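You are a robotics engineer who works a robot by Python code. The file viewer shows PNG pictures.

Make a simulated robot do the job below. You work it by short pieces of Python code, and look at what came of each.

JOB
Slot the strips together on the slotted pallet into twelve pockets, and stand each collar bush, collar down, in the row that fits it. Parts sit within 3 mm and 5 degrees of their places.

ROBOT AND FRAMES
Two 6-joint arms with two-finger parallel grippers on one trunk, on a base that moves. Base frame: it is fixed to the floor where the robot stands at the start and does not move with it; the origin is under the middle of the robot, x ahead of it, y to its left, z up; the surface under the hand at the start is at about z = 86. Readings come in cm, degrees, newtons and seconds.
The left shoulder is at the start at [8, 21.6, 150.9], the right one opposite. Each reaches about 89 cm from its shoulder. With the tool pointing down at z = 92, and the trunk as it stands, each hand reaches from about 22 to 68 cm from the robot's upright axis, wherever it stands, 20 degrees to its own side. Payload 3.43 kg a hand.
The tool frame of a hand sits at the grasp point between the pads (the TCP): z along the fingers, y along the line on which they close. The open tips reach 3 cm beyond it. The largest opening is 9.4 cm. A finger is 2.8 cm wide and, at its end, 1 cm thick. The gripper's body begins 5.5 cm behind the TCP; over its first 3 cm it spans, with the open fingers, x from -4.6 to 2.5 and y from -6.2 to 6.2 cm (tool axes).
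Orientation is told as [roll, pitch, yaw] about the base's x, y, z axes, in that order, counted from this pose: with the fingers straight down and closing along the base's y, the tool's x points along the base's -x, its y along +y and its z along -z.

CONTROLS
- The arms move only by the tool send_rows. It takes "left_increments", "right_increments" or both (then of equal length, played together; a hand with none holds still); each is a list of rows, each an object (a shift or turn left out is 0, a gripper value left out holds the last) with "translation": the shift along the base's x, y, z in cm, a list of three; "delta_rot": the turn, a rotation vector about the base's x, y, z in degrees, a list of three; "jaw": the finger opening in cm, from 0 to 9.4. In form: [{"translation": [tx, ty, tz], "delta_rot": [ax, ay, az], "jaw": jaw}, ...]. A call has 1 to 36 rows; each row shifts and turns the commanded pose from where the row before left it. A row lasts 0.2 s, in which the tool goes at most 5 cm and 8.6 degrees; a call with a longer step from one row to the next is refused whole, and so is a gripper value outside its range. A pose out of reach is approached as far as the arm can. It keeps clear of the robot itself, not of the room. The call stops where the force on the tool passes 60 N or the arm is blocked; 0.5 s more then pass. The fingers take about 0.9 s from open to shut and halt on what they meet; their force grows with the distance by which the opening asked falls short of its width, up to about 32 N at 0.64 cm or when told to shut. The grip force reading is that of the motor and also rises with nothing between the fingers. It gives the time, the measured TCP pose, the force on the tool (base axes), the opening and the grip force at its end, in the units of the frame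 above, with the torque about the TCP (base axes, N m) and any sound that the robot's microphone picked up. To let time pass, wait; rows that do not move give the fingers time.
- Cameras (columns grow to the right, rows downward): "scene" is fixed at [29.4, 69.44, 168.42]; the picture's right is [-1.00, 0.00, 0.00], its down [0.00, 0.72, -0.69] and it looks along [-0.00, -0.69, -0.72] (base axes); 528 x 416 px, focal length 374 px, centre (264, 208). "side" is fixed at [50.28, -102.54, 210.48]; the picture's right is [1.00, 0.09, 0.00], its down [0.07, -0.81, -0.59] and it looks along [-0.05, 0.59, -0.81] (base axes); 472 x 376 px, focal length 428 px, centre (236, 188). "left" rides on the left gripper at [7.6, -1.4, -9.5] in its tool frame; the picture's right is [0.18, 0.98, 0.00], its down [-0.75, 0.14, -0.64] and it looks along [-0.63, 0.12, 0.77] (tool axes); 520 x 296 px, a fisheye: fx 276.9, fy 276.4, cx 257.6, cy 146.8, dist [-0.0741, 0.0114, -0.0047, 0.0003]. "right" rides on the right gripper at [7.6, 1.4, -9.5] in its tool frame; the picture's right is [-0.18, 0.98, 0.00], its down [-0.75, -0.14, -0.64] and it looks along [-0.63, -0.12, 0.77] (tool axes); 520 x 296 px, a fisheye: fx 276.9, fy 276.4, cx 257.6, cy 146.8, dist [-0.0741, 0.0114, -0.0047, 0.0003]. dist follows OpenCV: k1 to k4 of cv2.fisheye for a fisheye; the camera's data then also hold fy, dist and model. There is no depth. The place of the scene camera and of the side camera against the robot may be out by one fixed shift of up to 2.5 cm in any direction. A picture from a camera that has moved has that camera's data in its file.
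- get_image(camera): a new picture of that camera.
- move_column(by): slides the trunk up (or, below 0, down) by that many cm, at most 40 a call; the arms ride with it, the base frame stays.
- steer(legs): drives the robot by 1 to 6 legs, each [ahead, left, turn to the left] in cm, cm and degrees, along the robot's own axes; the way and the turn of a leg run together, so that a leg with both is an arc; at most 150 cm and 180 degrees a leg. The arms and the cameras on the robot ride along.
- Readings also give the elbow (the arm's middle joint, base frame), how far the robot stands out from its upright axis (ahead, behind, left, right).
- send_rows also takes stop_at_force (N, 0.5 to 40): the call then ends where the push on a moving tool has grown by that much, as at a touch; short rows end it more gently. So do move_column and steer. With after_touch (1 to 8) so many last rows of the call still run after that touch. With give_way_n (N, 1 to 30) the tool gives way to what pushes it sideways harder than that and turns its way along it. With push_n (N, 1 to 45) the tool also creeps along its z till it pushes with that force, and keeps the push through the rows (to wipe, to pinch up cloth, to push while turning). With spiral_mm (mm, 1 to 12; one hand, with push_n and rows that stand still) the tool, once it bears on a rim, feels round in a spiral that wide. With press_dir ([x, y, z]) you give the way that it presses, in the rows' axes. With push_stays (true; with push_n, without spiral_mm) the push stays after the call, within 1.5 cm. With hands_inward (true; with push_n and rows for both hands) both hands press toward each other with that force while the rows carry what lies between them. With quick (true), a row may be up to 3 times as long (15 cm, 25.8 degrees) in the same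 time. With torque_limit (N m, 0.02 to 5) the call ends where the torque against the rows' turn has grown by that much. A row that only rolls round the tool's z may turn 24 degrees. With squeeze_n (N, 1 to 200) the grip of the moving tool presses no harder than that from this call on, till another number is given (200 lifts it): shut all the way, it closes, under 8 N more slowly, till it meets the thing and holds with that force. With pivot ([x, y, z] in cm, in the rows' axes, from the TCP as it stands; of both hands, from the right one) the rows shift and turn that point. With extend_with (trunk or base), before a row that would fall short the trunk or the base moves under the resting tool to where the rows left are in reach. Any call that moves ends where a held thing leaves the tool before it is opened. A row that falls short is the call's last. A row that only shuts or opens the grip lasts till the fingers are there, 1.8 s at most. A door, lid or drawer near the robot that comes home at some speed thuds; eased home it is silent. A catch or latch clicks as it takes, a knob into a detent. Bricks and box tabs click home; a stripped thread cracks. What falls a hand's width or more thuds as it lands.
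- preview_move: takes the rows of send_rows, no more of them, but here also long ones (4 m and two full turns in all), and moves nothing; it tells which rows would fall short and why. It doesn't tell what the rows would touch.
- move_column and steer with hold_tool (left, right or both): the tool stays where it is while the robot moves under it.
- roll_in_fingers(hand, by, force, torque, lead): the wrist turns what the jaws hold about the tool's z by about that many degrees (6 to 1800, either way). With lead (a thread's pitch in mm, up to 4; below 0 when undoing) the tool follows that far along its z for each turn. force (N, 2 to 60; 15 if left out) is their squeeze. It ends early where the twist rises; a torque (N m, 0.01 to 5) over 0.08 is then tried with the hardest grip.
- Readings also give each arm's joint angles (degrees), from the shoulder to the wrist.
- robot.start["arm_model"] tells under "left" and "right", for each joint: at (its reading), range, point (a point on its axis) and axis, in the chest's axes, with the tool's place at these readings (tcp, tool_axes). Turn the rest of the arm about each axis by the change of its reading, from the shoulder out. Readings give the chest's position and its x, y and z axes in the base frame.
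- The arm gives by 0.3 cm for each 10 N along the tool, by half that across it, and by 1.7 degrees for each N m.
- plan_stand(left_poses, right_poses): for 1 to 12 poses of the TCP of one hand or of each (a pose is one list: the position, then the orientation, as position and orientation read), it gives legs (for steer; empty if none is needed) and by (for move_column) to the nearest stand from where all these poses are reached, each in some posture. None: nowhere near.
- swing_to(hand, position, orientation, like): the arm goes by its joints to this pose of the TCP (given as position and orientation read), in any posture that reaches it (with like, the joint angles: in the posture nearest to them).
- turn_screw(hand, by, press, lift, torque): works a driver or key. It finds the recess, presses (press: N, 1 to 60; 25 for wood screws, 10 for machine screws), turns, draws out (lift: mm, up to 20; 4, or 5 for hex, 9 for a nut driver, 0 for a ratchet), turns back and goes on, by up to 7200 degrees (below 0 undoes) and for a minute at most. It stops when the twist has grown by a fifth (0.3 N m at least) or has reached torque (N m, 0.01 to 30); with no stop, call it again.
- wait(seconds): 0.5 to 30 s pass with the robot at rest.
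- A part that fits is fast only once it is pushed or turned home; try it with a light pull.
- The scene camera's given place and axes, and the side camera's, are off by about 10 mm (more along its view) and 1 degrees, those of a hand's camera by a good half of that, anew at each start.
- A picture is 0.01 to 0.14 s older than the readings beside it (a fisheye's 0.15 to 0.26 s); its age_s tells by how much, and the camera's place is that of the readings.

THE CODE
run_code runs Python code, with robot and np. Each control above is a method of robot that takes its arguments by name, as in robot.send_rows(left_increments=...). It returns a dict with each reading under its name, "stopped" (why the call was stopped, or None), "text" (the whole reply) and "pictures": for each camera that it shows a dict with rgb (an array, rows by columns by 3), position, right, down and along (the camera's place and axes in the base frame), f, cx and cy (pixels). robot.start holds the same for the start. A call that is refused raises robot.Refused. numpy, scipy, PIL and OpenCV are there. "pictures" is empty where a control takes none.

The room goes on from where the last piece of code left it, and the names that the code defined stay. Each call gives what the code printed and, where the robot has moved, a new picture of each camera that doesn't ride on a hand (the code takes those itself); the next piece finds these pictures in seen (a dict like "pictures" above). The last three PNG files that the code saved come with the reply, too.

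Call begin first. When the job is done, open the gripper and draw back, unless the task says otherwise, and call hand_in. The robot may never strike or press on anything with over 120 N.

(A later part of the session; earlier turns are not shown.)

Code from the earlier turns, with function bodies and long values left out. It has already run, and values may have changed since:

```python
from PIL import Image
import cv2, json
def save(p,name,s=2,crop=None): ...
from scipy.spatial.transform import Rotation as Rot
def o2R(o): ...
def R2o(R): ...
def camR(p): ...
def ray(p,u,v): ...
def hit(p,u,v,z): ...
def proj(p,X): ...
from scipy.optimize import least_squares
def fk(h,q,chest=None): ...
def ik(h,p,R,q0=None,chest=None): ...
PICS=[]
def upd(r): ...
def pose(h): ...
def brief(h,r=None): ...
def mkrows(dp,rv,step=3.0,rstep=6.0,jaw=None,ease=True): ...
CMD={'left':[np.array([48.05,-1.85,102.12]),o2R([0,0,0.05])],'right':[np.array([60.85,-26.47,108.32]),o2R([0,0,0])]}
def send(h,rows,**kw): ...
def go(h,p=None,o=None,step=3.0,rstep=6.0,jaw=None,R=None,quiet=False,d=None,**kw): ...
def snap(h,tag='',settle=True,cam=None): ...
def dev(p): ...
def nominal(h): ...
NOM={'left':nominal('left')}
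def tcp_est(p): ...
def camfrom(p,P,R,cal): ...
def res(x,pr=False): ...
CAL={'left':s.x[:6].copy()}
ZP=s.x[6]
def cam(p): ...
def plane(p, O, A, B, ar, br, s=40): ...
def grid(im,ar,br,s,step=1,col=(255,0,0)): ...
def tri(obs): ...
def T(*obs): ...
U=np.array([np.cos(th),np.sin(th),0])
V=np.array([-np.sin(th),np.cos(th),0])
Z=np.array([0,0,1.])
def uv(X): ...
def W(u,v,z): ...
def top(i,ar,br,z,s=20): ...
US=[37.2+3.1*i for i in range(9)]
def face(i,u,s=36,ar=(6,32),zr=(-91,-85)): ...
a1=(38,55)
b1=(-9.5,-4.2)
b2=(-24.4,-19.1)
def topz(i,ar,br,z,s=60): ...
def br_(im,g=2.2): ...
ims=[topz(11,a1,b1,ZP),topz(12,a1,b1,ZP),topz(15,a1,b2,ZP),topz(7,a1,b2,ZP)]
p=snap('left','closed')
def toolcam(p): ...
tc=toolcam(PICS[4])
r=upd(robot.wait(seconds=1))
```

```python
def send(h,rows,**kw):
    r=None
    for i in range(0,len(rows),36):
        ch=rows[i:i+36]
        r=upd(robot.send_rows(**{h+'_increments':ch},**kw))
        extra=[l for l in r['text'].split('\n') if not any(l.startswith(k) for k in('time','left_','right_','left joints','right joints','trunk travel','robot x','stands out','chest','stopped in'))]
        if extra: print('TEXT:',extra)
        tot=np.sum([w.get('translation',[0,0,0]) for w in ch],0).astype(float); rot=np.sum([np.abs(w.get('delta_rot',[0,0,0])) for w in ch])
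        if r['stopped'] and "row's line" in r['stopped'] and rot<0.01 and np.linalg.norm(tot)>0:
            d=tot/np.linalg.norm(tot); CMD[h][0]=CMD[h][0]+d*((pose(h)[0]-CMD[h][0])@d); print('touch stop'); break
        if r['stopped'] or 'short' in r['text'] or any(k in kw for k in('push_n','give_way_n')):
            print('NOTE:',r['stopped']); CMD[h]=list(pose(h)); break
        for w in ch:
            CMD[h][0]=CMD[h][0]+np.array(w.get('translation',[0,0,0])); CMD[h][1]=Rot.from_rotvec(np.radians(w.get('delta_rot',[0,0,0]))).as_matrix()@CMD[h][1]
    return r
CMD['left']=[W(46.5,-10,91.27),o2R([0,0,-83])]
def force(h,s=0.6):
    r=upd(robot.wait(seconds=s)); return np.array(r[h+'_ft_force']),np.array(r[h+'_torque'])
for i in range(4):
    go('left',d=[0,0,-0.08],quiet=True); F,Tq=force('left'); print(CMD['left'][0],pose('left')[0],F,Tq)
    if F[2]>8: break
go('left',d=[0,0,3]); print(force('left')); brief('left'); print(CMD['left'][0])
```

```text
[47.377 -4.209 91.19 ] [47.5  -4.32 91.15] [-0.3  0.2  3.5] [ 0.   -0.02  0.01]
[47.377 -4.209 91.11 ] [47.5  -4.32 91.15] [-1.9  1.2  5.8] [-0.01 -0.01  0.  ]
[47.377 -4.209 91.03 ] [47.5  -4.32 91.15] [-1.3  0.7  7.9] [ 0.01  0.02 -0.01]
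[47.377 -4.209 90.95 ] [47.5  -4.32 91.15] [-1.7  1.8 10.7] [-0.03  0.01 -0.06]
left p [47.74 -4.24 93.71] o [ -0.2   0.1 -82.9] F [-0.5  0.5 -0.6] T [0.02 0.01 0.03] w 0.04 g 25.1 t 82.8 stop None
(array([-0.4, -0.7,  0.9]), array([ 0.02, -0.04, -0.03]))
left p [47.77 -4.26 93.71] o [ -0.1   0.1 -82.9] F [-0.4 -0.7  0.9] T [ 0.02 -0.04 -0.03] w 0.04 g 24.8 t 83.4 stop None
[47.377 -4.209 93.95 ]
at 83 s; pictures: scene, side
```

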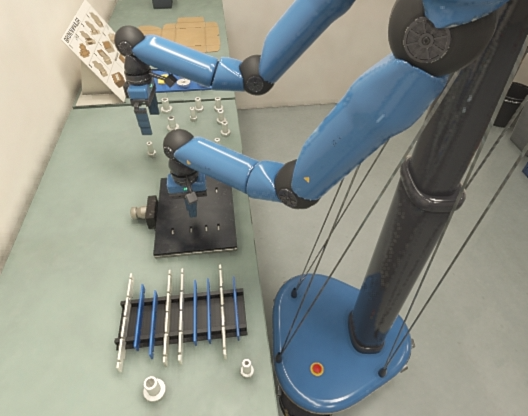

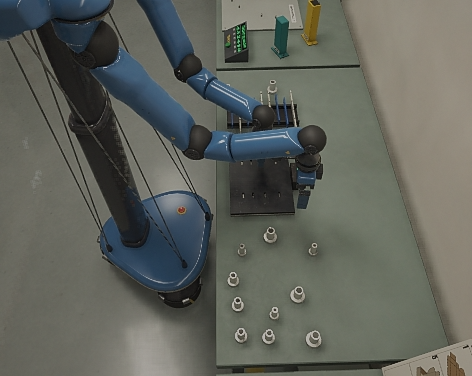

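```python
from scipy.ndimage import map_coordinates, gaussian_filter1d
def fmask(p,extra=None):
    tc=toolcam(p); m=np.zeros((296,520),np.uint8); j=p['jaw']/2
    for sg in(-1,1):
        pts=[[x,sg*y,z] for x in(-1.5,1.5) for z,t in((3.1,1.15),(0.5,1.7),(-5.5,2.1)) for y in(j-0.1,j+t)]
        cv2.fillConvexPoly(m,cv2.convexHull(proj(tc,np.array(pts)).astype(np.int32)),1)
    body=np.array([(0,740),(110,740),(120,520),(180,385),(260,425),(650,490),(1075,500),(1100,660),(1300,740)])/2.5
    if p['hand']=='right': body=np.array([(0,740),(225,660),(235,500),(650,480),(1030,425),(1100,395),(1135,470),(1160,740)])/2.5
    cv2.fillPoly(m,[body.astype(np.int32)],1)
    if extra is not None:
        for pts in extra: cv2.fillConvexPoly(m,cv2.convexHull(proj(tc,np.array(pts)).astype(np.int32)),1)
    m=cv2.dilate(m,np.ones((5,5),np.uint8)); m[:3]=1;m[-3:]=1;m[:,:8]=1;m[:,-8:]=1
    return m
def gray(p,ch=None):
    g=p['rgb'].astype(float); return g.mean(2) if ch is None else g@np.array(ch)
def edges(p,c,X,Tn,Nn,sign,rng=3.0,minG=2.0,g=None,m=None):
    # X points, Tn edge tangents, Nn 3D direction that is 'outside'; sign=+1: brighter outside
    g=gray(p) if g is None else g; m=fmask(p) if m is None else m
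    a=proj(c,X); t=proj(c,X+0.05*Tn)-a; t/=np.linalg.norm(t,axis=1,keepdims=True); n=np.c_[-t[:,1],t[:,0]]
    n*=np.sign(((proj(c,X+0.05*Nn)-a)*n).sum(1))[:,None]
    s=np.arange(-rng-1,rng+1.01,0.1); out=np.full(len(X),np.nan); G=np.zeros(len(X))
    P=a[:,None,:]+s[None,:,None]*n[:,None,:]
    prof=sum(map_coordinates(g,[P[...,1]+k*t[:,1,None],P[...,0]+k*t[:,0,None]],order=1,mode='nearest') for k in(-1,0,1))/3
    bad=map_coordinates(m,[P[...,1],P[...,0]],order=0,mode='constant',cval=1).max(1)>0
    d=gaussian_filter1d(prof,6,axis=1,order=1)*10*np.asarray(sign).reshape(-1,1)
    d[:,:10]=0;d[:,-10:]=0; k=d.argmax(1); G=d.max(1); ok=(~bad)&(G>minG)&(k>11)&(k<len(s)-12)
    return ok,a+s[k][:,None]*n,n,G
PM=np.array([35.7,57.35,-29.07,0.55,40.286,43.66,47.83,52.82,-21.76,-6.83,0.35,1.15,0.0,88.035]) # outline, lines, mortise rows, half sizes, extra yaw, z
def palpts(pm):
    X=[];Tn=[];Nn=[];kind=[]
    for k,sg in((0,-1),(1,1)):
        for f in np.linspace(.04,.96,20):
            v=-29.07+f*29.62
            if k==1 and -19.5<v<-9: continue
            X.append((pm[k],v));Tn.append((0,1));Nn.append((sg,0));kind.append(0)
    for k,sg in((2,-1),(3,1)):
        for f in np.linspace(.05,.95,16): X.append((35.7+f*21.6,pm[k]));Tn.append((1,0));Nn.append((0,sg));kind.append(0)
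    for u in pm[4:8]:
        for v in pm[8:10]:
            for sg in(-1,1):
                for f in(-.7,0,.7): X.append((u+sg*pm[10],v+f));Tn.append((0,1));Nn.append((sg,0));kind.append(1)
                X.append((u,v+sg*pm[11]));Tn.append((1,0));Nn.append((0,sg));kind.append(1)
    X=np.array(X,float); a=np.radians(pm[12]); c0=np.array([46.5,-14.3]); X=(X-c0)@np.array([[np.cos(a),np.sin(a)],[-np.sin(a),np.cos(a)]])+c0
    B=np.array([U,V]); return X@B+pm[13]*Z,np.array(Tn)@B,np.array(Nn)@B,np.array(kind)
def palobs(p,c,pm,rng=3.0,m=None,mort=True):
    X,Tn,Nn,kind=palpts(pm); ok,e,n,G=edges(p,c,X,Tn,Nn,np.ones(len(X)),rng,m=m)
    away=((c['position']-X)*Nn).sum(1)<-1.0
    ok&=np.where(kind==0,away&(G>8),mort)
    ok&=np.linalg.norm(X-c['position'],axis=1)<36
    return np.where(ok)[0],e[ok],n[ok],np.where(kind[ok]==0,0.2,0.4)
def addp(P,R,d): return P+d[:3],Rot.from_rotvec(np.radians(d[3:6])).as_matrix()@R
for i in range(6):
    go('left',W(46.5,-10,94+(i%2)*4),quiet=True); dev(snap('left','rep'))
ids=[i for i in range(3,19)]+list(range(31,38)); TE={i:tcp_est(PICS[i]) for i in ids}
x=np.r_[CAL['left'],PM,np.zeros(6*len(ids))]
for it,rng in enumerate((3.5,2,1.5)):
    O={i:palobs(PICS[i],camfrom(PICS[i],*addp(*TE[i],x[20+6*k:26+6*k]),x[:6]),x[6:20],rng) for k,i in enumerate(ids)}
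    def res(x):
        X=palpts(x[6:20])[0]; out=[x[:3]/0.5,x[3:6]/0.7,[(x[19]-88.15)/0.1]]
        for k,i in enumerate(ids):
            d=x[20+6*k:26+6*k]; c=camfrom(PICS[i],*addp(*TE[i],d),x[:6]); j,e,n,sg=O[i]
            r=((proj(c,X[j])-e)*n).sum(1)/sg; r=np.sign(r)*np.sqrt(4*np.log1p(r*r/4))
            out+=[r*0.6,d[:3]/0.08,d[3:]/0.12]
        return np.concatenate(out)
    s=least_squares(res,x,max_nfev=8); x=s.x; print(s.cost,len(s.fun),x[:6],x[6:20])
for k,i in enumerate(ids):
    P,R=addp(*TE[i],x[20+6*k:26+6*k]); p=PICS[i]; Rc=Rot.from_matrix(camR(p)).as_matrix()@NOM['left'][1].T
    print(i,len(O[i][0]),'vis-cmd',P-p['cmd'] if 'cmd' in p else None,'vis-meas',P-p['tcp'],'vis-campos',P-(p['position']-Rc@NOM['left'][0]),'rot',x[23+6*k:26+6*k])
XBA=x
```

```text
32 cmd [47.377 -4.209 94.   ] meas-cmd [ 0.333 -0.071 -0.21 ] [0.087 0.112 0.1  ] cam in tool [ 7.588 -1.341 -9.564] fk-meas [-0.278 -0.052  0.208] [ -0.14   0.01 150.94]
33 cmd [47.377 -4.209 98.   ] meas-cmd [ 0.133 -0.121 -0.26 ] [0.087 0.112 0.1  ] cam in tool [ 7.681 -1.44  -9.564] fk-meas [-0.208  0.082  0.219] [ -0.14   0.01 150.94]
34 cmd [47.377 -4.209 94.   ] meas-cmd [ 0.073 -0.071 -0.01 ] [0.087 0.112 0.1  ] cam in tool [ 7.616 -1.237 -9.485] fk-meas [-0.168  0.056  0.033] [ -0.12   0.01 150.94]
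35 cmd [47.377 -4.209 98.   ] meas-cmd [ 0.093 -0.071 -0.22 ] [0.087 0.112 0.1  ] cam in tool [ 7.502 -1.291 -9.615] fk-meas [-0.149  0.014  0.15 ] [ -0.14   0.01 150.94]
36 cmd [47.377 -4.209 94.   ] meas-cmd [ 0.133 -0.101 -0.14 ] [0.087 0.112 0.1  ] cam in tool [ 7.546 -1.407 -9.504] fk-meas [-0.187 -0.039  0.106] [ -0.12   0.01 150.94]
37 cmd [47.377 -4.209 98.   ] meas-cmd [0.173 0.029 0.08 ] [0.087 0.112 0.1  ] cam in tool [ 7.613 -1.378 -9.464] fk-meas [-0.188 -0.014  0.074] [ -0.14   0.01 150.94]
342.6684362903274 1195 [-0.143  0.216 -0.089 -0.593 -0.078 -0.094] [ 35.576  57.473 -29.216   0.658  40.251  43.649  47.821  52.838 -21.755  -6.784   0.358   1.142  -0.011  88.139]
223.1149679169087 1196 [-0.14   0.239 -0.146 -0.544 -0.116 -0.137] [ 35.543  57.494 -29.247   0.675  40.232  43.629  47.805  52.814 -21.769  -6.779   0.384   1.147   0.008  88.141]
173.56191181862695 1176 [-0.144  0.221 -0.162 -0.533 -0.079 -0.15 ] [ 35.535  57.501 -29.26    0.681  40.225  43.625  47.8    52.803 -21.782  -6.781   0.39    1.151   0.044  88.141]
3 3 vis-cmd None vis-meas [-0.051  0.021 -0.014] vis-campos [ 0.053  0.044 -0.01 ] rot [0.024 0.009 0.024]
4 54 vis-cmd None vis-meas [ 0.018  0.043 -0.015] vis-campos [-0.065 -0.036  0.101] rot [ 0.015  0.033 -0.054]
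5 53 vis-cmd None vis-meas [ 0.077 -0.134  0.154] vis-campos [-0.142 -0.004 -0.068] rot [-0.021 -0.058 -0.053]
6 65 vis-cmd [0.134 0.048 0.007] vis-meas [0.054 0.008 0.127] vis-campos [-0.139  0.007 -0.037] rot [0.045 0.011 0.001]
7 46 vis-cmd [ 0.113 -0.018  0.157] vis-meas [ 0.023  0.002 -0.093] vis-campos [ 0.011  0.102 -0.051] rot [ 0.045  0.063 -0.013]
8 59 vis-cmd [ 0.017  0.175 -0.056] vis-meas [ 0.047  0.025 -0.026] vis-campos [-0.125 -0.168 -0.067] rot [ 0.031  0.04  -0.037]
9 28 vis-cmd [-0.025 -0.097  0.029] vis-meas [-0.025 -0.067 -0.071] vis-campos [-0.127 -0.03  -0.014] rot [-0.038  0.006 -0.013]
10 24 vis-cmd [ 0.049 -0.012  0.091] vis-meas [ 0.039 -0.082  0.011] vis-campos [-0.045  0.049 -0.035] rot [-0.006 -0.037 -0.006]
11 61 vis-cmd [-0.003  0.105  0.097] vis-meas [ 0.017 -0.005  0.067] vis-campos [-0.076 -0.057  0.01 ] rot [0.014 0.016 0.   ]
12 64 vis-cmd [ 0.205 -0.071 -0.032] vis-meas [0.105 0.019 0.058] vis-campos [-0.125 -0.031  0.058] rot [ 0.001 -0.043  0.004]
13 61 vis-cmd [0.02  0.043 0.024] vis-meas [ 0.04  -0.047  0.044] vis-campos [-0.171 -0.014  0.032] rot [-0.021 -0.025 -0.089]
14 51 vis-cmd [ 0.118 -0.007  0.089] vis-meas [ 0.048 -0.067  0.069] vis-campos [-0.022 -0.059 -0.044] rot [ 0.065 -0.003 -0.024]
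15 72 vis-cmd [-0.031  0.117  0.102] vis-meas [ 0.039 -0.023  0.132] vis-campos [-0.1    0.074 -0.172] rot [ 0.023 -0.051  0.013]
16 50 vis-cmd [-0.064 -0.089  0.016] vis-meas [ 0.066 -0.039 -0.004] vis-campos [-0.077  0.046  0.05 ] rot [ 0.016 -0.029  0.   ]
17 45 vis-cmd [0.039 0.037 0.104] vis-meas [-0.001 -0.043  0.024] vis-campos [-0.057 -0.063  0.001] rot [-0.007 -0.028  0.045]
18 22 vis-cmd [ 0.147 -0.024  0.048] vis-meas [-0.063  0.096  0.038] vis-campos [-0.066 -0.031 -0.098] rot [ 0.016  0.    -0.003]
31 21 vis-cmd [ 0.202  0.025 -0.132] vis-meas [-0.118 -0.025 -0.042] vis-campos [-0.128 -0.062 -0.073] rot [0.004 0.038 0.022]
32 38 vis-cmd [ 0.204 -0.028 -0.18 ] vis-meas [-0.129  0.043  0.03 ] vis-campos [-0.176  0.043 -0.028] rot [0.014 0.027 0.016]
33 47 vis-cmd [ 0.06  -0.026 -0.178] vis-meas [-0.073  0.095  0.082] vis-campos [-0.028  0.028  0.01 ] rot [0.025 0.012 0.055]
34 38 vis-cmd [ 0.09  -0.028 -0.061] vis-meas [ 0.017  0.043 -0.051] vis-campos [-0.148  0.01  -0.038] rot [-0.013  0.039  0.013]
35 45 vis-cmd [ 0.127 -0.06  -0.131] vis-meas [0.034 0.011 0.089] vis-campos [-0.093  0.078 -0.013] rot [ 0.002 -0.021  0.02 ]
36 39 vis-cmd [ 0.114 -0.081 -0.148] vis-meas [-0.019  0.02  -0.008] vis-campos [-0.006  0.085 -0.017] rot [0.007 0.018 0.027]
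37 45 vis-cmd [0.181 0.03  0.055] vis-meas [ 0.008  0.001 -0.025] vis-campos [-0.007 -0.01   0.008] rot [-0.009 -0.015  0.051]
at 92 s; pictures: scene, side
```

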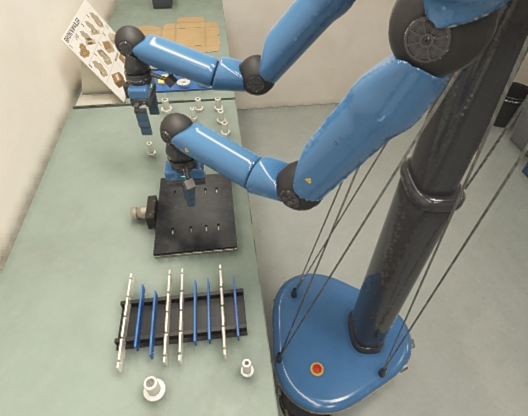

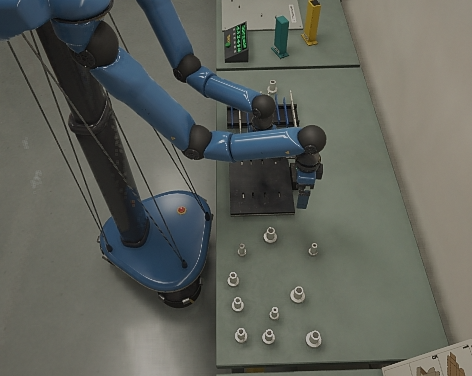

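```python
CAL['left']=XBA[:6].copy(); PM=XBA[6:20].copy(); ZP=PM[13]
go('left',[45,22,102],[0,0,-83],jaw=2.2)
r=upd(robot.move_column(by=-4)); brief('left'); brief('right'); print(r['chest position'],r['trunk travel left (down, up)'])
CMD['left'][0]=CMD['left'][0]+[0,0,-4]; CMD['right']=list(pose('right'))
go('right',[55,-20,100],[0,0,0])
views=[([46,-10,100],[0,0,7]),([41,-10,98],[0,0,7]),([43,-16,99],[0,0,50]),([50,-22,99],[0,0,97]),([47,-15,98],[0,0,97]),([49,-18,95],[0,0,97]),([42,-8,99],[0,0,-40]),([47,-4,99],[0,0,-83]),([47,-6,96],[0,0,-83])]
n0=len(PICS)
for p_,o_ in views:
    go('right',p_,o_,quiet=True); dev(snap('right','pal'))
save(PICS[n0+1],'a.png',2.5);save(PICS[n0+4],'b.png',2.5)
```

```text
left p [ 45.    21.93 102.  ] o [ -0.1   0.  -82.9] F [ 1.1 -0.4 -0.1] T [0.   0.   0.02] w 2.19 g 0.0 t 94.3 stop None
left p [44.84 21.87 97.83] o [ -0.1   0.1 -82.9] F [0.8 0.6 0.4] T [0.02 0.02 0.  ] w 2.19 g 0.1 t 95.4 stop None
right p [ 60.81 -26.43 104.32] o [0. 0. 0.] F [-0.2 -0.2  0.3] T [ 0.02 -0.01  0.  ] w 9.41 g 0.1 t 95.4 stop None
[0.05, 0.01, 146.97] [-80.0, 4.0]
right p [ 55.05 -20.05  99.96] o [-0.1  0.   0. ] F [-0.8 -0.1  0. ] T [-0.01 -0.02  0.01] w 9.41 g 0.0 t 96.7 stop None
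38 cmd [ 46. -10. 100.] meas-cmd [ 0.19 -0.01 -0.2 ] [ 0.012 -0.099 -0.1  ] cam in tool [ 7.554  1.621 -9.353] fk-meas [0.08  0.074 0.001] [  0.09   0.02 146.96]
39 cmd [ 41. -10.  98.] meas-cmd [ 0.03  0.05 -0.16] [ 0.012 -0.099 -0.1  ] cam in tool [ 7.532  1.548 -9.343] fk-meas [ 0.058 -0.037 -0.009] [  0.06  -0.   146.96]
40 cmd [ 43. -16.  99.] meas-cmd [-0.01 -0.07 -0.14] [0.064 0.077 0.   ] cam in tool [ 7.532  1.385 -9.368] fk-meas [ 0.072 -0.009  0.014] [  0.1   -0.   146.96]
41 cmd [ 50. -22.  99.] meas-cmd [-0.06  0.03 -0.1 ] [ 0.112 -0.087  0.1  ] cam in tool [ 7.585  1.253 -9.395] fk-meas [ 0.016 -0.05  -0.051] [  0.01  -0.05 146.95]
42 cmd [ 47. -15.  98.] meas-cmd [ 0.02 -0.03 -0.32] [ 0.112 -0.087  0.1  ] cam in tool [ 7.684  1.346 -9.296] fk-meas [-0.076 -0.162  0.038] [  0.    -0.04 146.95]
43 cmd [ 49. -18.  95.] meas-cmd [ 0.02 -0.15  0.08] [ 0.112 -0.087  0.1  ] cam in tool [ 7.62   1.459 -9.196] fk-meas [-0.043 -0.01   0.05 ] [  0.05  -0.07 147.06]
44 cmd [42. -8. 99.] meas-cmd [ 0.21 -0.22 -0.2 ] [-0.129 -0.153  0.   ] cam in tool [ 7.676  1.299 -9.357] fk-meas [-0.082 -0.096  0.112] [  0.04  -0.06 147.06]
45 cmd [47. -4. 99.] meas-cmd [ 0.06 -0.06 -0.2 ] [ 0.013 -0.099  0.4  ] cam in tool [ 7.606  1.549 -9.337] fk-meas [ 0.077 -0.094  0.086] [  0.05  -0.06 147.06]
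46 cmd [47. -6. 96.] meas-cmd [ 0.   -0.05 -0.4 ] [0.  0.  0.4] cam in tool [ 7.687  1.452 -9.41 ] fk-meas [ 0.059 -0.156  0.174] [  0.05  -0.07 147.06]
at 119 s; pictures: scene, side, a.png, b.png
```

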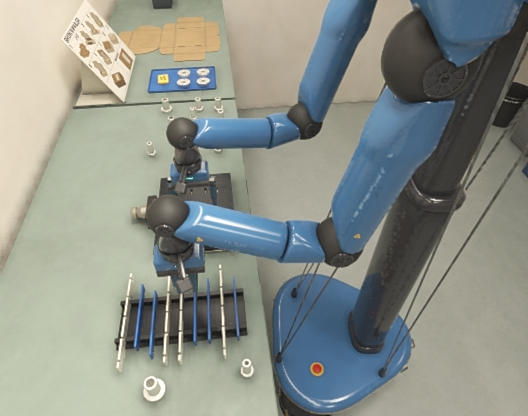

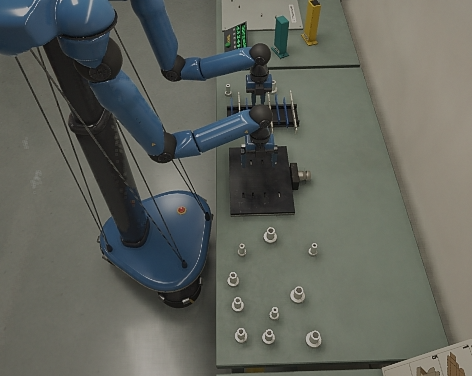

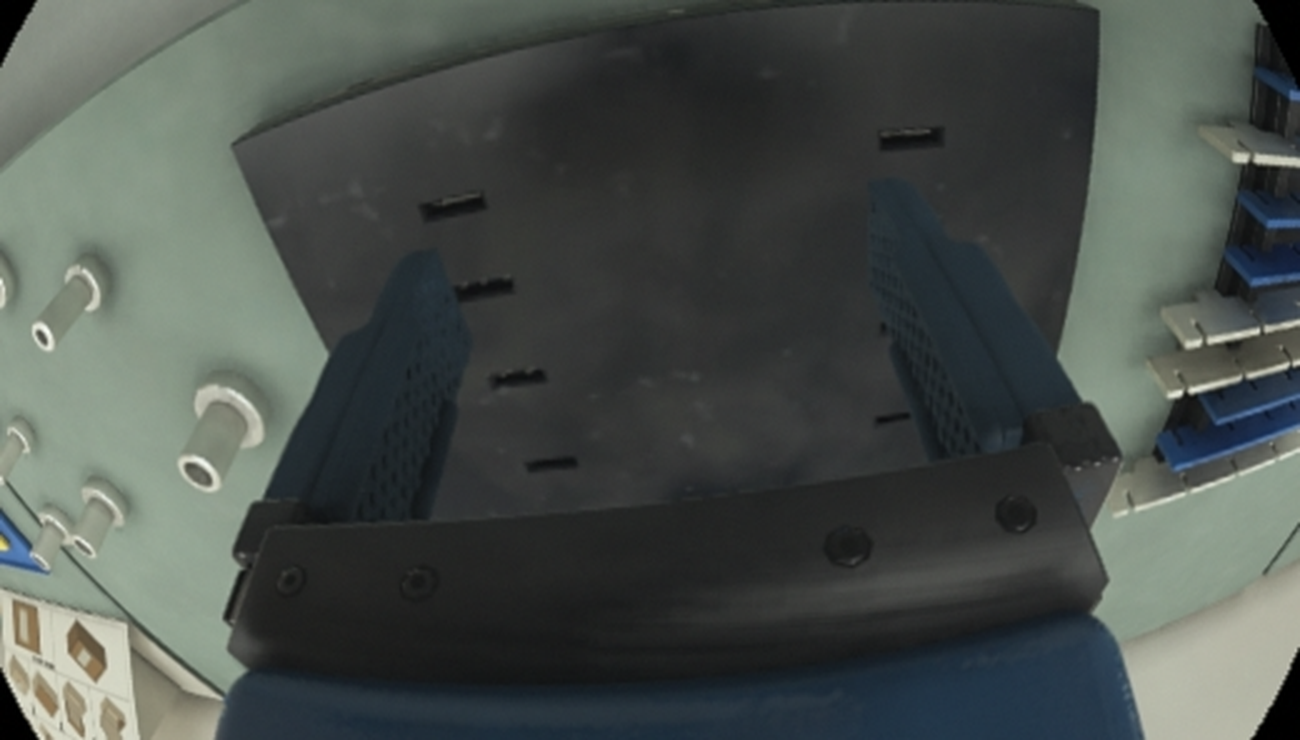

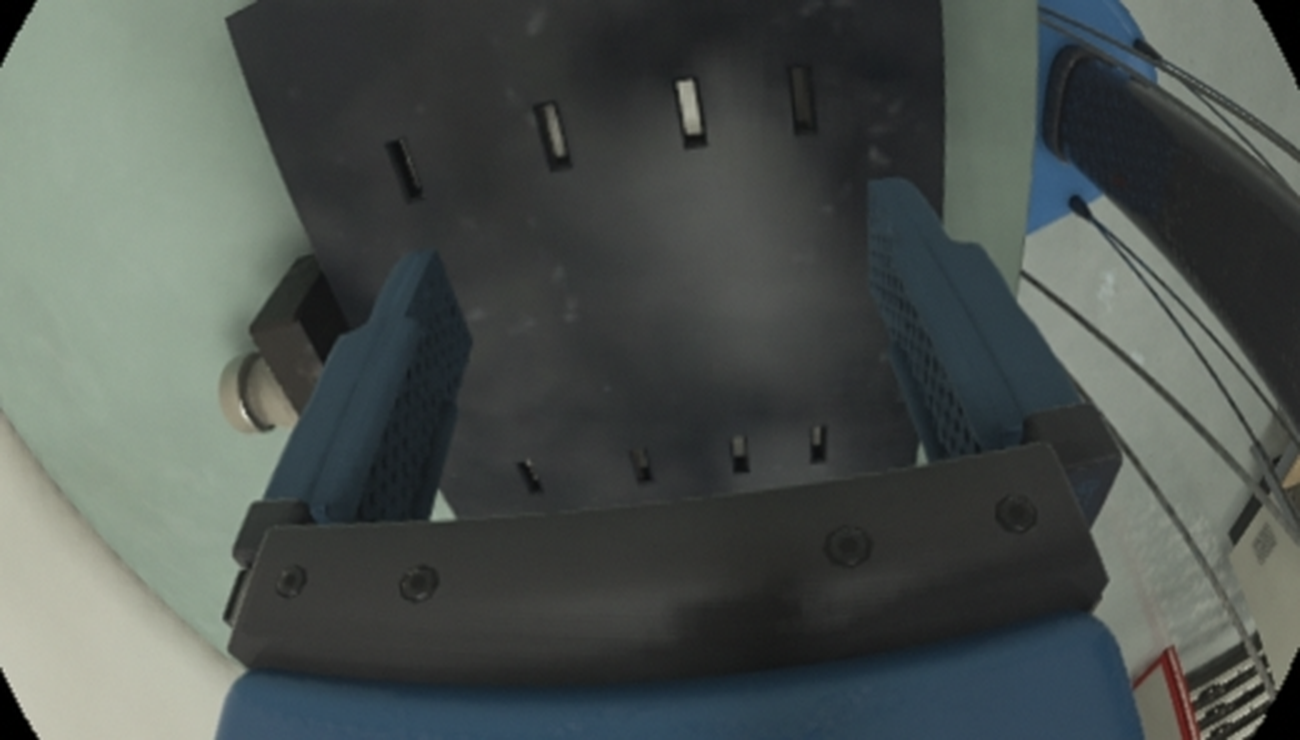

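```python
NOM['right']=nominal('right'); CAL['right']=np.zeros(6)
def tcp_est(p):
    t,Rm=NOM[p['hand']]
    R=Rot.from_matrix(np.array([p['Rt'],Rot.from_matrix(camR(p)).as_matrix()@Rm.T])).mean().as_matrix()
    return np.mean([p['tcp'],p['position']-R@t],0)+OFF[p['hand']],R
OFF={'left':np.array([-0.04,0,0.0]),'right':np.zeros(3)}
ids=list(range(38,47)); TE={i:tcp_est(PICS[i]) for i in ids}
Sx=lambda i,s: W(PM[4+i],PM[8 if s=='R' else 9],ZP)
ob=[(39,Sx(0,'R'),453,206),(39,Sx(2,'R'),518,378),(39,Sx(3,'R'),552,464),(39,Sx(0,'L'),911,138),(42,Sx(3,'R'),404,170),(42,Sx(2,'R'),552,135),(42,Sx(1,'R'),689,113),(42,Sx(0,'R'),802,99),(42,Sx(3,'L'),530,475),(42,Sx(0,'L'),818,444)]
s=least_squares(lambda c: np.r_[c[:3]/.5,c[3:]/.7,np.ravel([(proj(camfrom(PICS[i],*TE[i],c),X)-np.array([u,v])/2.5+.3)/.7 for i,X,u,v in ob])],np.zeros(6)); print(s.x,s.fun[6:]); CAL['right']=s.x
x=np.r_[CAL['right'],np.zeros(3),np.zeros(6*len(ids))]; Xp=palpts(PM)[0]
for it,rng in enumerate((3,2,1.5)):
    O={i:palobs(PICS[i],camfrom(PICS[i],*addp(TE[i][0]+x[6:9],TE[i][1],x[9+6*k:15+6*k]),x[:6]),PM,rng) for k,i in enumerate(ids)}
    def res(x):
        out=[x[:3]/0.5,x[3:6]/0.7,x[6:9]/0.1]
        for k,i in enumerate(ids):
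            d=x[9+6*k:15+6*k]; c=camfrom(PICS[i],*addp(TE[i][0]+x[6:9],TE[i][1],d),x[:6]); j,e,n,sg=O[i]
            r=((proj(c,Xp[j])-e)*n).sum(1)/sg; r=np.sign(r)*np.sqrt(4*np.log1p(r*r/4))
            out+=[r*0.6,d[:3]/0.06,d[3:]/0.12]
        return np.concatenate(out)
    s=least_squares(res,x,max_nfev=8); x=s.x; print(s.cost,len(s.fun),x[:9])
print(x[9:].reshape(-1,6)); CAL['right']=x[:6].copy(); OFF['right']=x[6:9].copy()
tc=toolcam(PICS[39])
for n,(u,v) in dict(Ln=(437,250),Lf=(472,343),Rn=(868,182),Rf=(869,283)).items(): print(n,hit(tc,u/2.5-.3,v/2.5-.3,3.0))
tc=toolcam(PICS[4])
for n,(u,v) in dict(Ln=(419,169),Lf=(418,275),Rn=(866,243),Rf=(829,338),closed=(650,199)).items(): print(n,hit(tc,u/2.5-.3,v/2.5-.3,3.0))
def locate(p,extra=None,mort=True,pr=True):
    P,R=tcp_est(p); d=np.zeros(6); m=fmask(p,extra); Xp=palpts(PM)[0]; cal=CAL[p['hand']]
    for rng in(3,1.5):
        j,e,n,sg=palobs(p,camfrom(p,*addp(P,R,d),cal),PM,rng,m,mort)
        def res(d):
            r=((proj(camfrom(p,*addp(P,R,d),cal),Xp[j])-e)*n).sum(1)/sg; r=np.sign(r)*np.sqrt(4*np.log1p(r*r/4))
            return np.r_[r*.6,d[:3]/.07,d[3:]/.12]
        s=least_squares(res,d); d=s.x
    p['fix']=addp(P,R,d)
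    if pr: print('fix',p['id'],'n',len(j),'rms %.2f'%np.sqrt(np.mean(s.fun**2)),'d',d,'uvz',np.r_[uv(p['fix'][0]),p['fix'][0][2]],'o',R2o(p['fix'][1]),'sd',np.sqrt(np.diag(np.linalg.inv(s.jac.T@s.jac)))[:3])
    return p['fix']
for i in (33,34,45,46): locate(PICS[i])
```

```text
[ 0.299 -0.007 -0.566 -0.622 -0.441 -0.578] [-1.427  0.679 -1.435 -0.325 -0.667 -0.844 -1.243  0.424  0.829 -0.175  0.495  0.195  0.669 -0.632  0.495 -0.198  1.234  1.083  0.936 -0.016]
117.81324843888663 497 [ 0.216 -0.151 -0.569 -0.326 -0.091 -0.591  0.025 -0.021  0.023]
90.33389926252714 500 [ 0.22  -0.151 -0.569 -0.331 -0.083 -0.588  0.034 -0.026  0.023]
69.96930791200671 494 [ 0.207 -0.152 -0.571 -0.3   -0.085 -0.585  0.036 -0.026  0.023]
[[ 0.047 -0.009 -0.007  0.021 -0.037 -0.017]
 [ 0.01  -0.053 -0.007 -0.051  0.036 -0.031]
 [-0.003 -0.014 -0.024 -0.003  0.037 -0.003]
 [-0.003  0.006 -0.032  0.006 -0.019  0.023]
 [-0.034 -0.026  0.074 -0.03   0.02   0.056]
 [-0.016  0.012  0.017  0.014 -0.035  0.022]
 [ 0.042  0.023  0.002 -0.012 -0.048  0.063]
 [-0.01   0.047 -0.011 -0.001 -0.005 -0.081]
 [-0.021  0.005 -0.002 -0.002  0.003 -0.019]]
Ln [ 1.182 -4.835  3.   ]
Lf [-1.551 -4.881  3.   ]
Rn [1.241 4.81  3.   ]
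Rf [-1.408  4.814  3.   ]
Ln [ 1.277 -4.783  3.   ]
Lf [-1.398 -4.764  3.   ]
Rn [1.282 4.877 3.   ]
Rf [-1.411  4.933  3.   ]
closed [1.299 0.059 3.   ]
fix 33 n 46 rms 0.47 d [-0.003  0.041  0.046  0.009 -0.006  0.033] uvz [ 46.56  -10.053  97.82 ] o [ -0.099   0.077 -82.848] sd [0.024 0.03  0.016]
fix 34 n 38 rms 0.35 d [-0.019  0.023 -0.041 -0.021  0.037 -0.006] uvz [ 46.591 -10.043  93.942] o [ -0.133   0.073 -82.899] sd [0.017 0.024 0.014]
fix 45 n 62 rms 0.51 d [-0.011  0.051 -0.01  -0.004 -0.013 -0.076] uvz [46.302 -9.791 98.734] o [  0.077  -0.033 -82.694] sd [0.024 0.029 0.02 ]
fix 46 n 48 rms 0.48 d [-0.021  0.005 -0.003 -0.    -0.004 -0.022] uvz [ 45.94  -11.763  95.578] o [  0.061  -0.049 -82.658] sd [0.019 0.025 0.021]
at 119 s; pictures: none, as the robot has not moved
```

```python
go('right',W(40,-36,99),[0,0,7],jaw=0)
KIND='BWBBWWBBW'
CH={'W':(1/3,1/3,1/3),'B':(-1,0,1)}
def strip_model(kind):
    # points on the top face's outline in strip coordinates (a along, b across): a,b,tangent,normal
    X=[];Tn=[];Nn=[]
    if kind=='W':
        for a in np.arange(-10.8,10.9,0.6):
            if min(abs(a-s) for s in(-10,-5,0,5,10))<0.65: continue
            for sg in(-1,1): X.append((a,sg*.2));Tn.append((1,0));Nn.append((0,sg))
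        for s in(-10,-5,0,5,10):
            for sg in(-1,1): X.append((s+sg*.3,0));Tn.append((0,1));Nn.append((-sg,0))
        for sg in(-1,1): X.append((sg*11.4,0));Tn.append((0,1));Nn.append((sg,0))
    else:
        for a in np.arange(-7.2,7.3,0.6):
            for sg in(-1,1): X.append((a,sg*.2));Tn.append((1,0));Nn.append((0,sg))
        for sg in(-1,1): X.append((sg*7.7,0));Tn.append((0,1));Nn.append((sg,0))
    return np.array(X,float),np.array(Tn,float),np.array(Nn,float)
def strip_pts(kind,s):
    # s: u,v,z of top centre, yaw (deg, 0 = along V), pitch (deg, + = far end along 'a' is up)
    X,Tn,Nn=strip_model(kind); a=np.radians(s[3]); A=-np.sin(a)*U+np.cos(a)*V; B=np.cos(a)*U+np.sin(a)*V
    A=A*np.cos(np.radians(s[4]))+Z*np.sin(np.radians(s[4])); M=np.array([A,B])
    return W(*s[:3])+X@M,Tn@M,Nn@M
def fit_strip(kind,s0,ps,prior=(.5,.5,.2,2,.3),extra=None,rngs=(4,2,1.5),pr=True,maxd=24):
    s=np.array(s0,float); cs=[cam(p) for p in ps]; ms=[fmask(p,extra) for p in ps]; gs=[gray(p,CH[kind]) for p in ps]
    isend=strip_model(kind)[1][:,0]==0
    for rng in rngs:
        X,Tn,Nn=strip_pts(kind,s); O=[]
        for p,c,m,g in zip(ps,cs,ms,gs):
            ok,e,n,G=edges(p,c,X,Tn,Nn,np.ones(len(X)),rng,6,g,m); ok&=np.linalg.norm(X-c['position'],axis=1)<maxd
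            O.append((np.where(ok)[0],e[ok],n[ok]))
        def res(y):
            X=strip_pts(kind,y[:5])[0]; Nn=strip_pts(kind,y[:5])[2]; X=X+Nn*np.where(isend,y[6],y[5])[:,None]
            r=np.concatenate([((proj(c,X[j])-e)*n).sum(1)/np.where(isend[j],.35,.7) for c,(j,e,n) in zip(cs,O)])
            return np.r_[np.sign(r)*np.sqrt(4*np.log1p(r*r/4)),(y[:5]-s0)/prior,y[5:]/.05]
        so=least_squares(res,np.r_[s,0,0]); s=so.x[:5]
    if pr: print(kind,'uvz yaw pitch',s,'grow',so.x[5:],'n',sum(len(o[0]) for o in O),'ends',sum(isend[o[0]].sum() for o in O),'rms %.2f'%np.sqrt(np.mean(so.fun**2)),'sd',np.sqrt(np.diag(np.linalg.inv(so.jac.T@so.jac)))[:5])
    return s
VS=[18.72,18.75,18.7,18.72,18.72,18.72,20.43,18.33,18.72]; RK=[]
for i in range(9):
    RK.append(fit_strip(KIND[i],[US[i],VS[i],89.95,0,0],[PICS[k] for k in [0,1,2]+list(range(19,31))],rngs=(2.5,1.5)))
```

```text
right p [ 44.37 -30.88  98.68] o [0.2 0.  7.1] F [-0.2 -0.6 -0.5] T [-0.01 -0.01 -0.03] w 0.0 g 24.5 t 122.4 stop None
B uvz yaw pitch [37.2  18.72 89.95  0.    0.  ] grow [0. 0.] n 0 ends 0 rms 0.00 sd [0.5 0.5 0.2 2.  0.3]
W uvz yaw pitch [40.3  18.75 89.95  0.    0.  ] grow [0. 0.] n 0 ends 0 rms 0.00 sd [0.5 0.5 0.2 2.  0.3]
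B uvz yaw pitch [43.4  18.7  89.95  0.    0.  ] grow [0. 0.] n 0 ends 0 rms 0.00 sd [0.5 0.5 0.2 2.  0.3]
B uvz yaw pitch [46.5  18.72 89.95  0.    0.  ] grow [0. 0.] n 0 ends 0 rms 0.00 sd [0.5 0.5 0.2 2.  0.3]
W uvz yaw pitch [49.6  18.72 89.95  0.    0.  ] grow [0. 0.] n 0 ends 0 rms 0.00 sd [0.5 0.5 0.2 2.  0.3]
W uvz yaw pitch [52.7  18.72 89.95  0.    0.  ] grow [0. 0.] n 0 ends 0 rms 0.00 sd [0.5 0.5 0.2 2.  0.3]
B uvz yaw pitch [55.8  20.43 89.95  0.    0.  ] grow [0. 0.] n 0 ends 0 rms 0.00 sd [0.5 0.5 0.2 2.  0.3]
B uvz yaw pitch [58.9  18.33 89.95  0.    0.  ] grow [0. 0.] n 0 ends 0 rms 0.00 sd [0.5 0.5 0.2 2.  0.3]
W uvz yaw pitch [62.   18.72 89.95  0.    0.  ] grow [0. 0.] n 0 ends 0 rms 0.00 sd [0.5 0.5 0.2 2.  0.3]
at 122 s; pictures: scene, side
```

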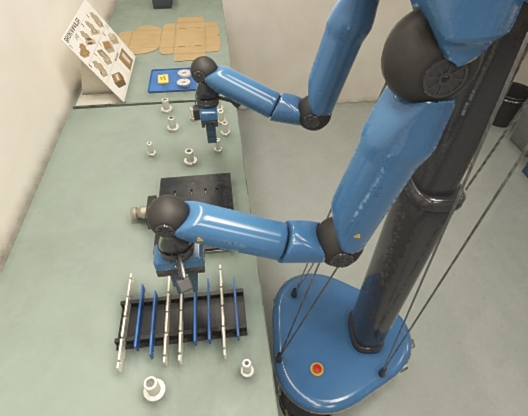

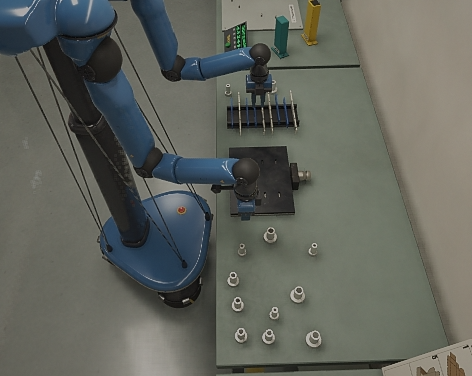

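```python
p=PICS[29]; c=cam(p); X,Tn,Nn=strip_pts('W',[49.6,18.72,89.95,0,0])
print(X[:3],c['position'],proj(c,X[:3]))
ok,e,n,G=edges(p,c,X,Tn,Nn,np.ones(len(X)),2.5,6,gray(p,CH['W']),fmask(p)); print(ok.sum(),G[:20])
print(fmask(p).mean())
Image.fromarray((p['rgb']*(1-0.5*fmask(p))[...,None]).astype(np.uint8)).resize((1040,592)).save('a.png')
```

```text
[[48.052 13.932 89.95 ]
 [48.449 13.981 89.95 ]
 [47.831 15.718 89.95 ]] [ 43.882  40.17  109.872] [[224.648 206.621]
 [227.962 207.072]
 [226.15  197.433]]
0 [ 0.567  0.444  2.371 14.222  0.294 23.782  1.628 28.028  1.034 24.255  1.68  29.149  0.922 23.05   0.    25.031  0.    24.206  1.265 26.415]
0.4344074844074844
at 122 s; pictures: a.png
```

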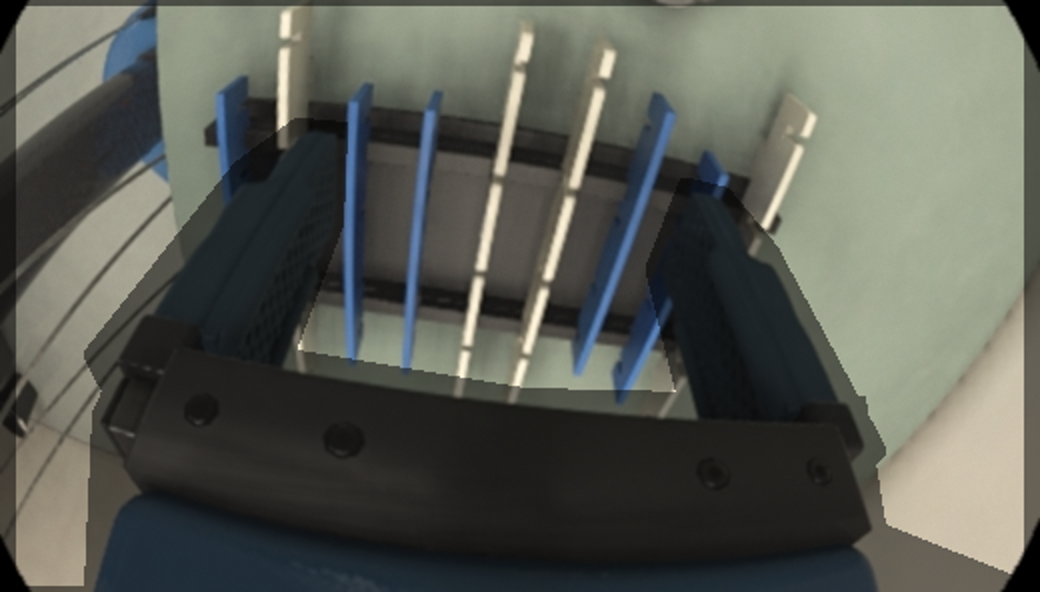

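```python
CH={'W':(-1/3,-1/3,-1/3),'B':(1,0,-1)}
RK=[]
for i in range(9):
    RK.append(fit_strip(KIND[i],[US[i],VS[i],89.95,0,0],[PICS[k] for k in [0,1,2]+list(range(19,31))],rngs=(2.5,1.5)))
```

```text
B uvz yaw pitch [37.185 18.715 90.093  0.086 -0.125] grow [0.028 0.028] n 175 ends 6 rms 0.58 sd [0.006 0.018 0.016 0.068 0.157]
W uvz yaw pitch [40.297 18.725 90.027 -0.144 -0.464] grow [0.021 0.048] n 220 ends 31 rms 0.73 sd [0.005 0.007 0.012 0.042 0.093]
B uvz yaw pitch [43.38  18.766 90.018 -0.164 -0.469] grow [ 0.033 -0.017] n 247 ends 8 rms 0.65 sd [0.006 0.013 0.015 0.064 0.14 ]
B uvz yaw pitch [46.498 18.725 89.982 -0.368 -0.417] grow [0.038 0.007] n 204 ends 10 rms 0.66 sd [0.006 0.013 0.013 0.062 0.122]
W uvz yaw pitch [49.622 18.7   90.029 -0.159 -0.391] grow [0.018 0.046] n 204 ends 31 rms 0.89 sd [0.006 0.007 0.013 0.045 0.096]
W uvz yaw pitch [52.694 18.698 90.042 -0.207 -0.369] grow [0.019 0.039] n 223 ends 30 rms 0.82 sd [0.005 0.007 0.012 0.044 0.101]
B uvz yaw pitch [55.745 20.512 90.044  0.183 -0.181] grow [0.026 0.022] n 211 ends 8 rms 0.54 sd [0.007 0.015 0.017 0.07  0.159]
B uvz yaw pitch [58.88  18.337 90.106 -0.093 -0.015] grow [0.046 0.018] n 162 ends 5 rms 0.54 sd [0.01  0.019 0.02  0.098 0.19 ]
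W uvz yaw pitch [61.999 18.686 89.945 -0.258 -0.216] grow [0.021 0.057] n 82 ends 13 rms 0.51 sd [0.013 0.011 0.024 0.101 0.204]
at 122 s; pictures: none, as the robot has not moved
```

```python
TH=7.06
def inhand(p,kind,s):
    # strip centre and direction in the tool frame of picture p
    P,R=tcp_est(p) if 'fix' not in p else p['fix']; a=np.radians(s[3]); A=-np.sin(a)*U+np.cos(a)*V; A=A*np.cos(np.radians(s[4]))+Z*np.sin(np.radians(s[4]))
    c=(W(*s[:3])-P)@R; d=A@R; d=d*np.sign(d[0])
    return c,np.degrees(np.arctan2(d[1],d[0])),np.degrees(np.arctan2(d[2],d[0]))
def rel(h,d):  # shift in pallet axes
    return d[0]*U+d[1]*V+d[2]*Z
i=4
go('left',W(RK[i][0],RK[i][1],94),[0,0,TH-90-0.15],jaw=2.0)
p=snap('left','hover'); dev(p)
s=fit_strip('W',RK[i],[p],prior=(.3,.3,.06,1,.15)); print(inhand(p,'W',s))
save(p,'a.png',2.5)
```

```text
left p [46.76 24.64 93.92] o [  0.2   0.  -82.9] F [ 0.6  0.4 -0.3] T [0.01 0.02 0.04] w 2.01 g 0.0 t 123.6 stop None
47 cmd [46.947 24.657 94.   ] meas-cmd [-0.177 -0.007 -0.11 ] [ 0.024 -0.199  0.19 ] cam in tool [ 7.624 -1.224 -9.494] fk-meas [ 0.044  0.044 -0.013] [  0.01   0.04 147.05]
W uvz yaw pitch [49.534 18.677 89.971 -0.091 -0.315] grow [0.013 0.066] n 36 ends 5 rms 0.40 sd [0.008 0.024 0.039 0.116 0.143]
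(array([-0.048,  0.035,  3.92 ]), np.float64(0.13726874179504223), np.float64(0.26517181273512397))
at 124 s; pictures: scene, side, a.png
```

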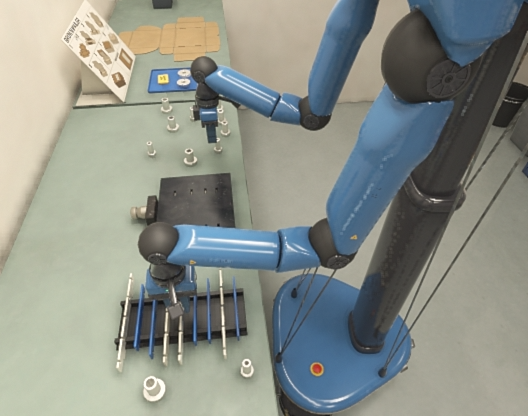

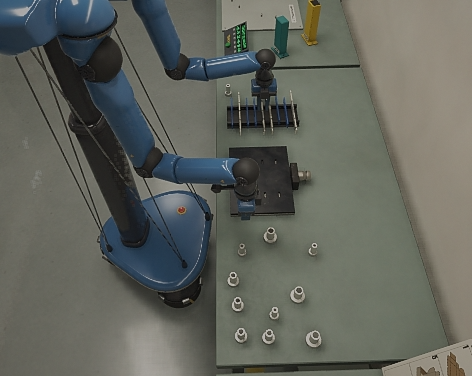

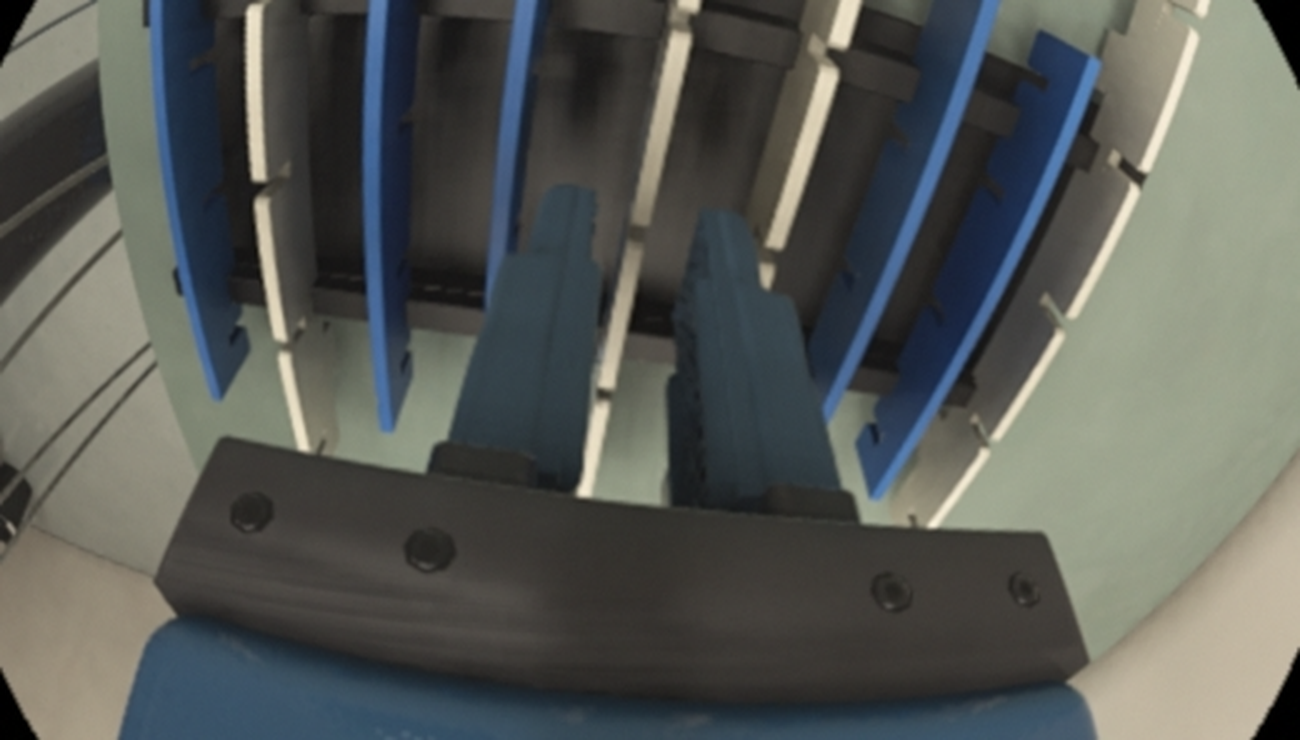

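```python
go('left',d=[0,0,-2.85],step=0.7,stop_at_force=6)
p=snap('left','pregrasp'); dev(p)
s=fit_strip('W',RK[i],[p],prior=(.3,.3,.06,1,.15)); print(inhand(p,'W',s))
F0=force('left',1); print(F0)
def jaw(h,w,n=2,**kw): return send(h,[{'jaw':float(w)}]+[{}]*n,**kw)
jaw('left',0); brief('left'); print(force('left',1))
p=snap('left','grasp'); s=fit_strip('W',RK[i],[p],prior=(.3,.3,.06,1,.15)); print(inhand(p,'W',s))
save(p,'a.png',2.5)
```

```text
left p [46.96 24.47 90.92] o [  0.1   0.  -82.9] F [ 0.3  0.4 -0.3] T [ 0.03 -0.02 -0.04] w 2.01 g 0.0 t 125.7 stop None
48 cmd [46.947 24.657 91.15 ] meas-cmd [ 0.033 -0.187 -0.26 ] [ 0.024 -0.199  0.19 ] cam in tool [ 7.721 -1.353 -9.595] fk-meas [-0.137  0.099  0.121] [  0.01   0.05 147.05]
W uvz yaw pitch [49.628 18.727 89.98  -0.075 -0.35 ] grow [0.007 0.036] n 28 ends 4 rms 0.26 sd [0.008 0.015 0.031 0.136 0.143]
(array([0.16 , 0.017, 0.962]), np.float64(0.08652420168531066), np.float64(0.2632462981492629))
(array([-0.1,  0.2,  0.5]), array([0.01, 0.03, 0.03]))
left p [46.87 24.51 90.91] o [  0.2   0.  -82.9] F [ 0.3 -0.5 -0.4] T [ 0.01  0.01 -0.02] w 0.33 g 31.8 t 128.8 stop None
(array([ 1. ,  0.5, -0.1]), array([-0.01,  0.  ,  0.01]))
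W uvz yaw pitch [49.58  18.76  90.027 -0.093 -0.392] grow [0.01  0.037] n 8 ends 2 rms 0.22 sd [0.052 0.017 0.06  0.794 0.15 ]
(array([0.168, 0.018, 0.91 ]), np.float64(0.10258886942432488), np.float64(0.307223265536852))
at 130 s; pictures: scene, side, a.png
```

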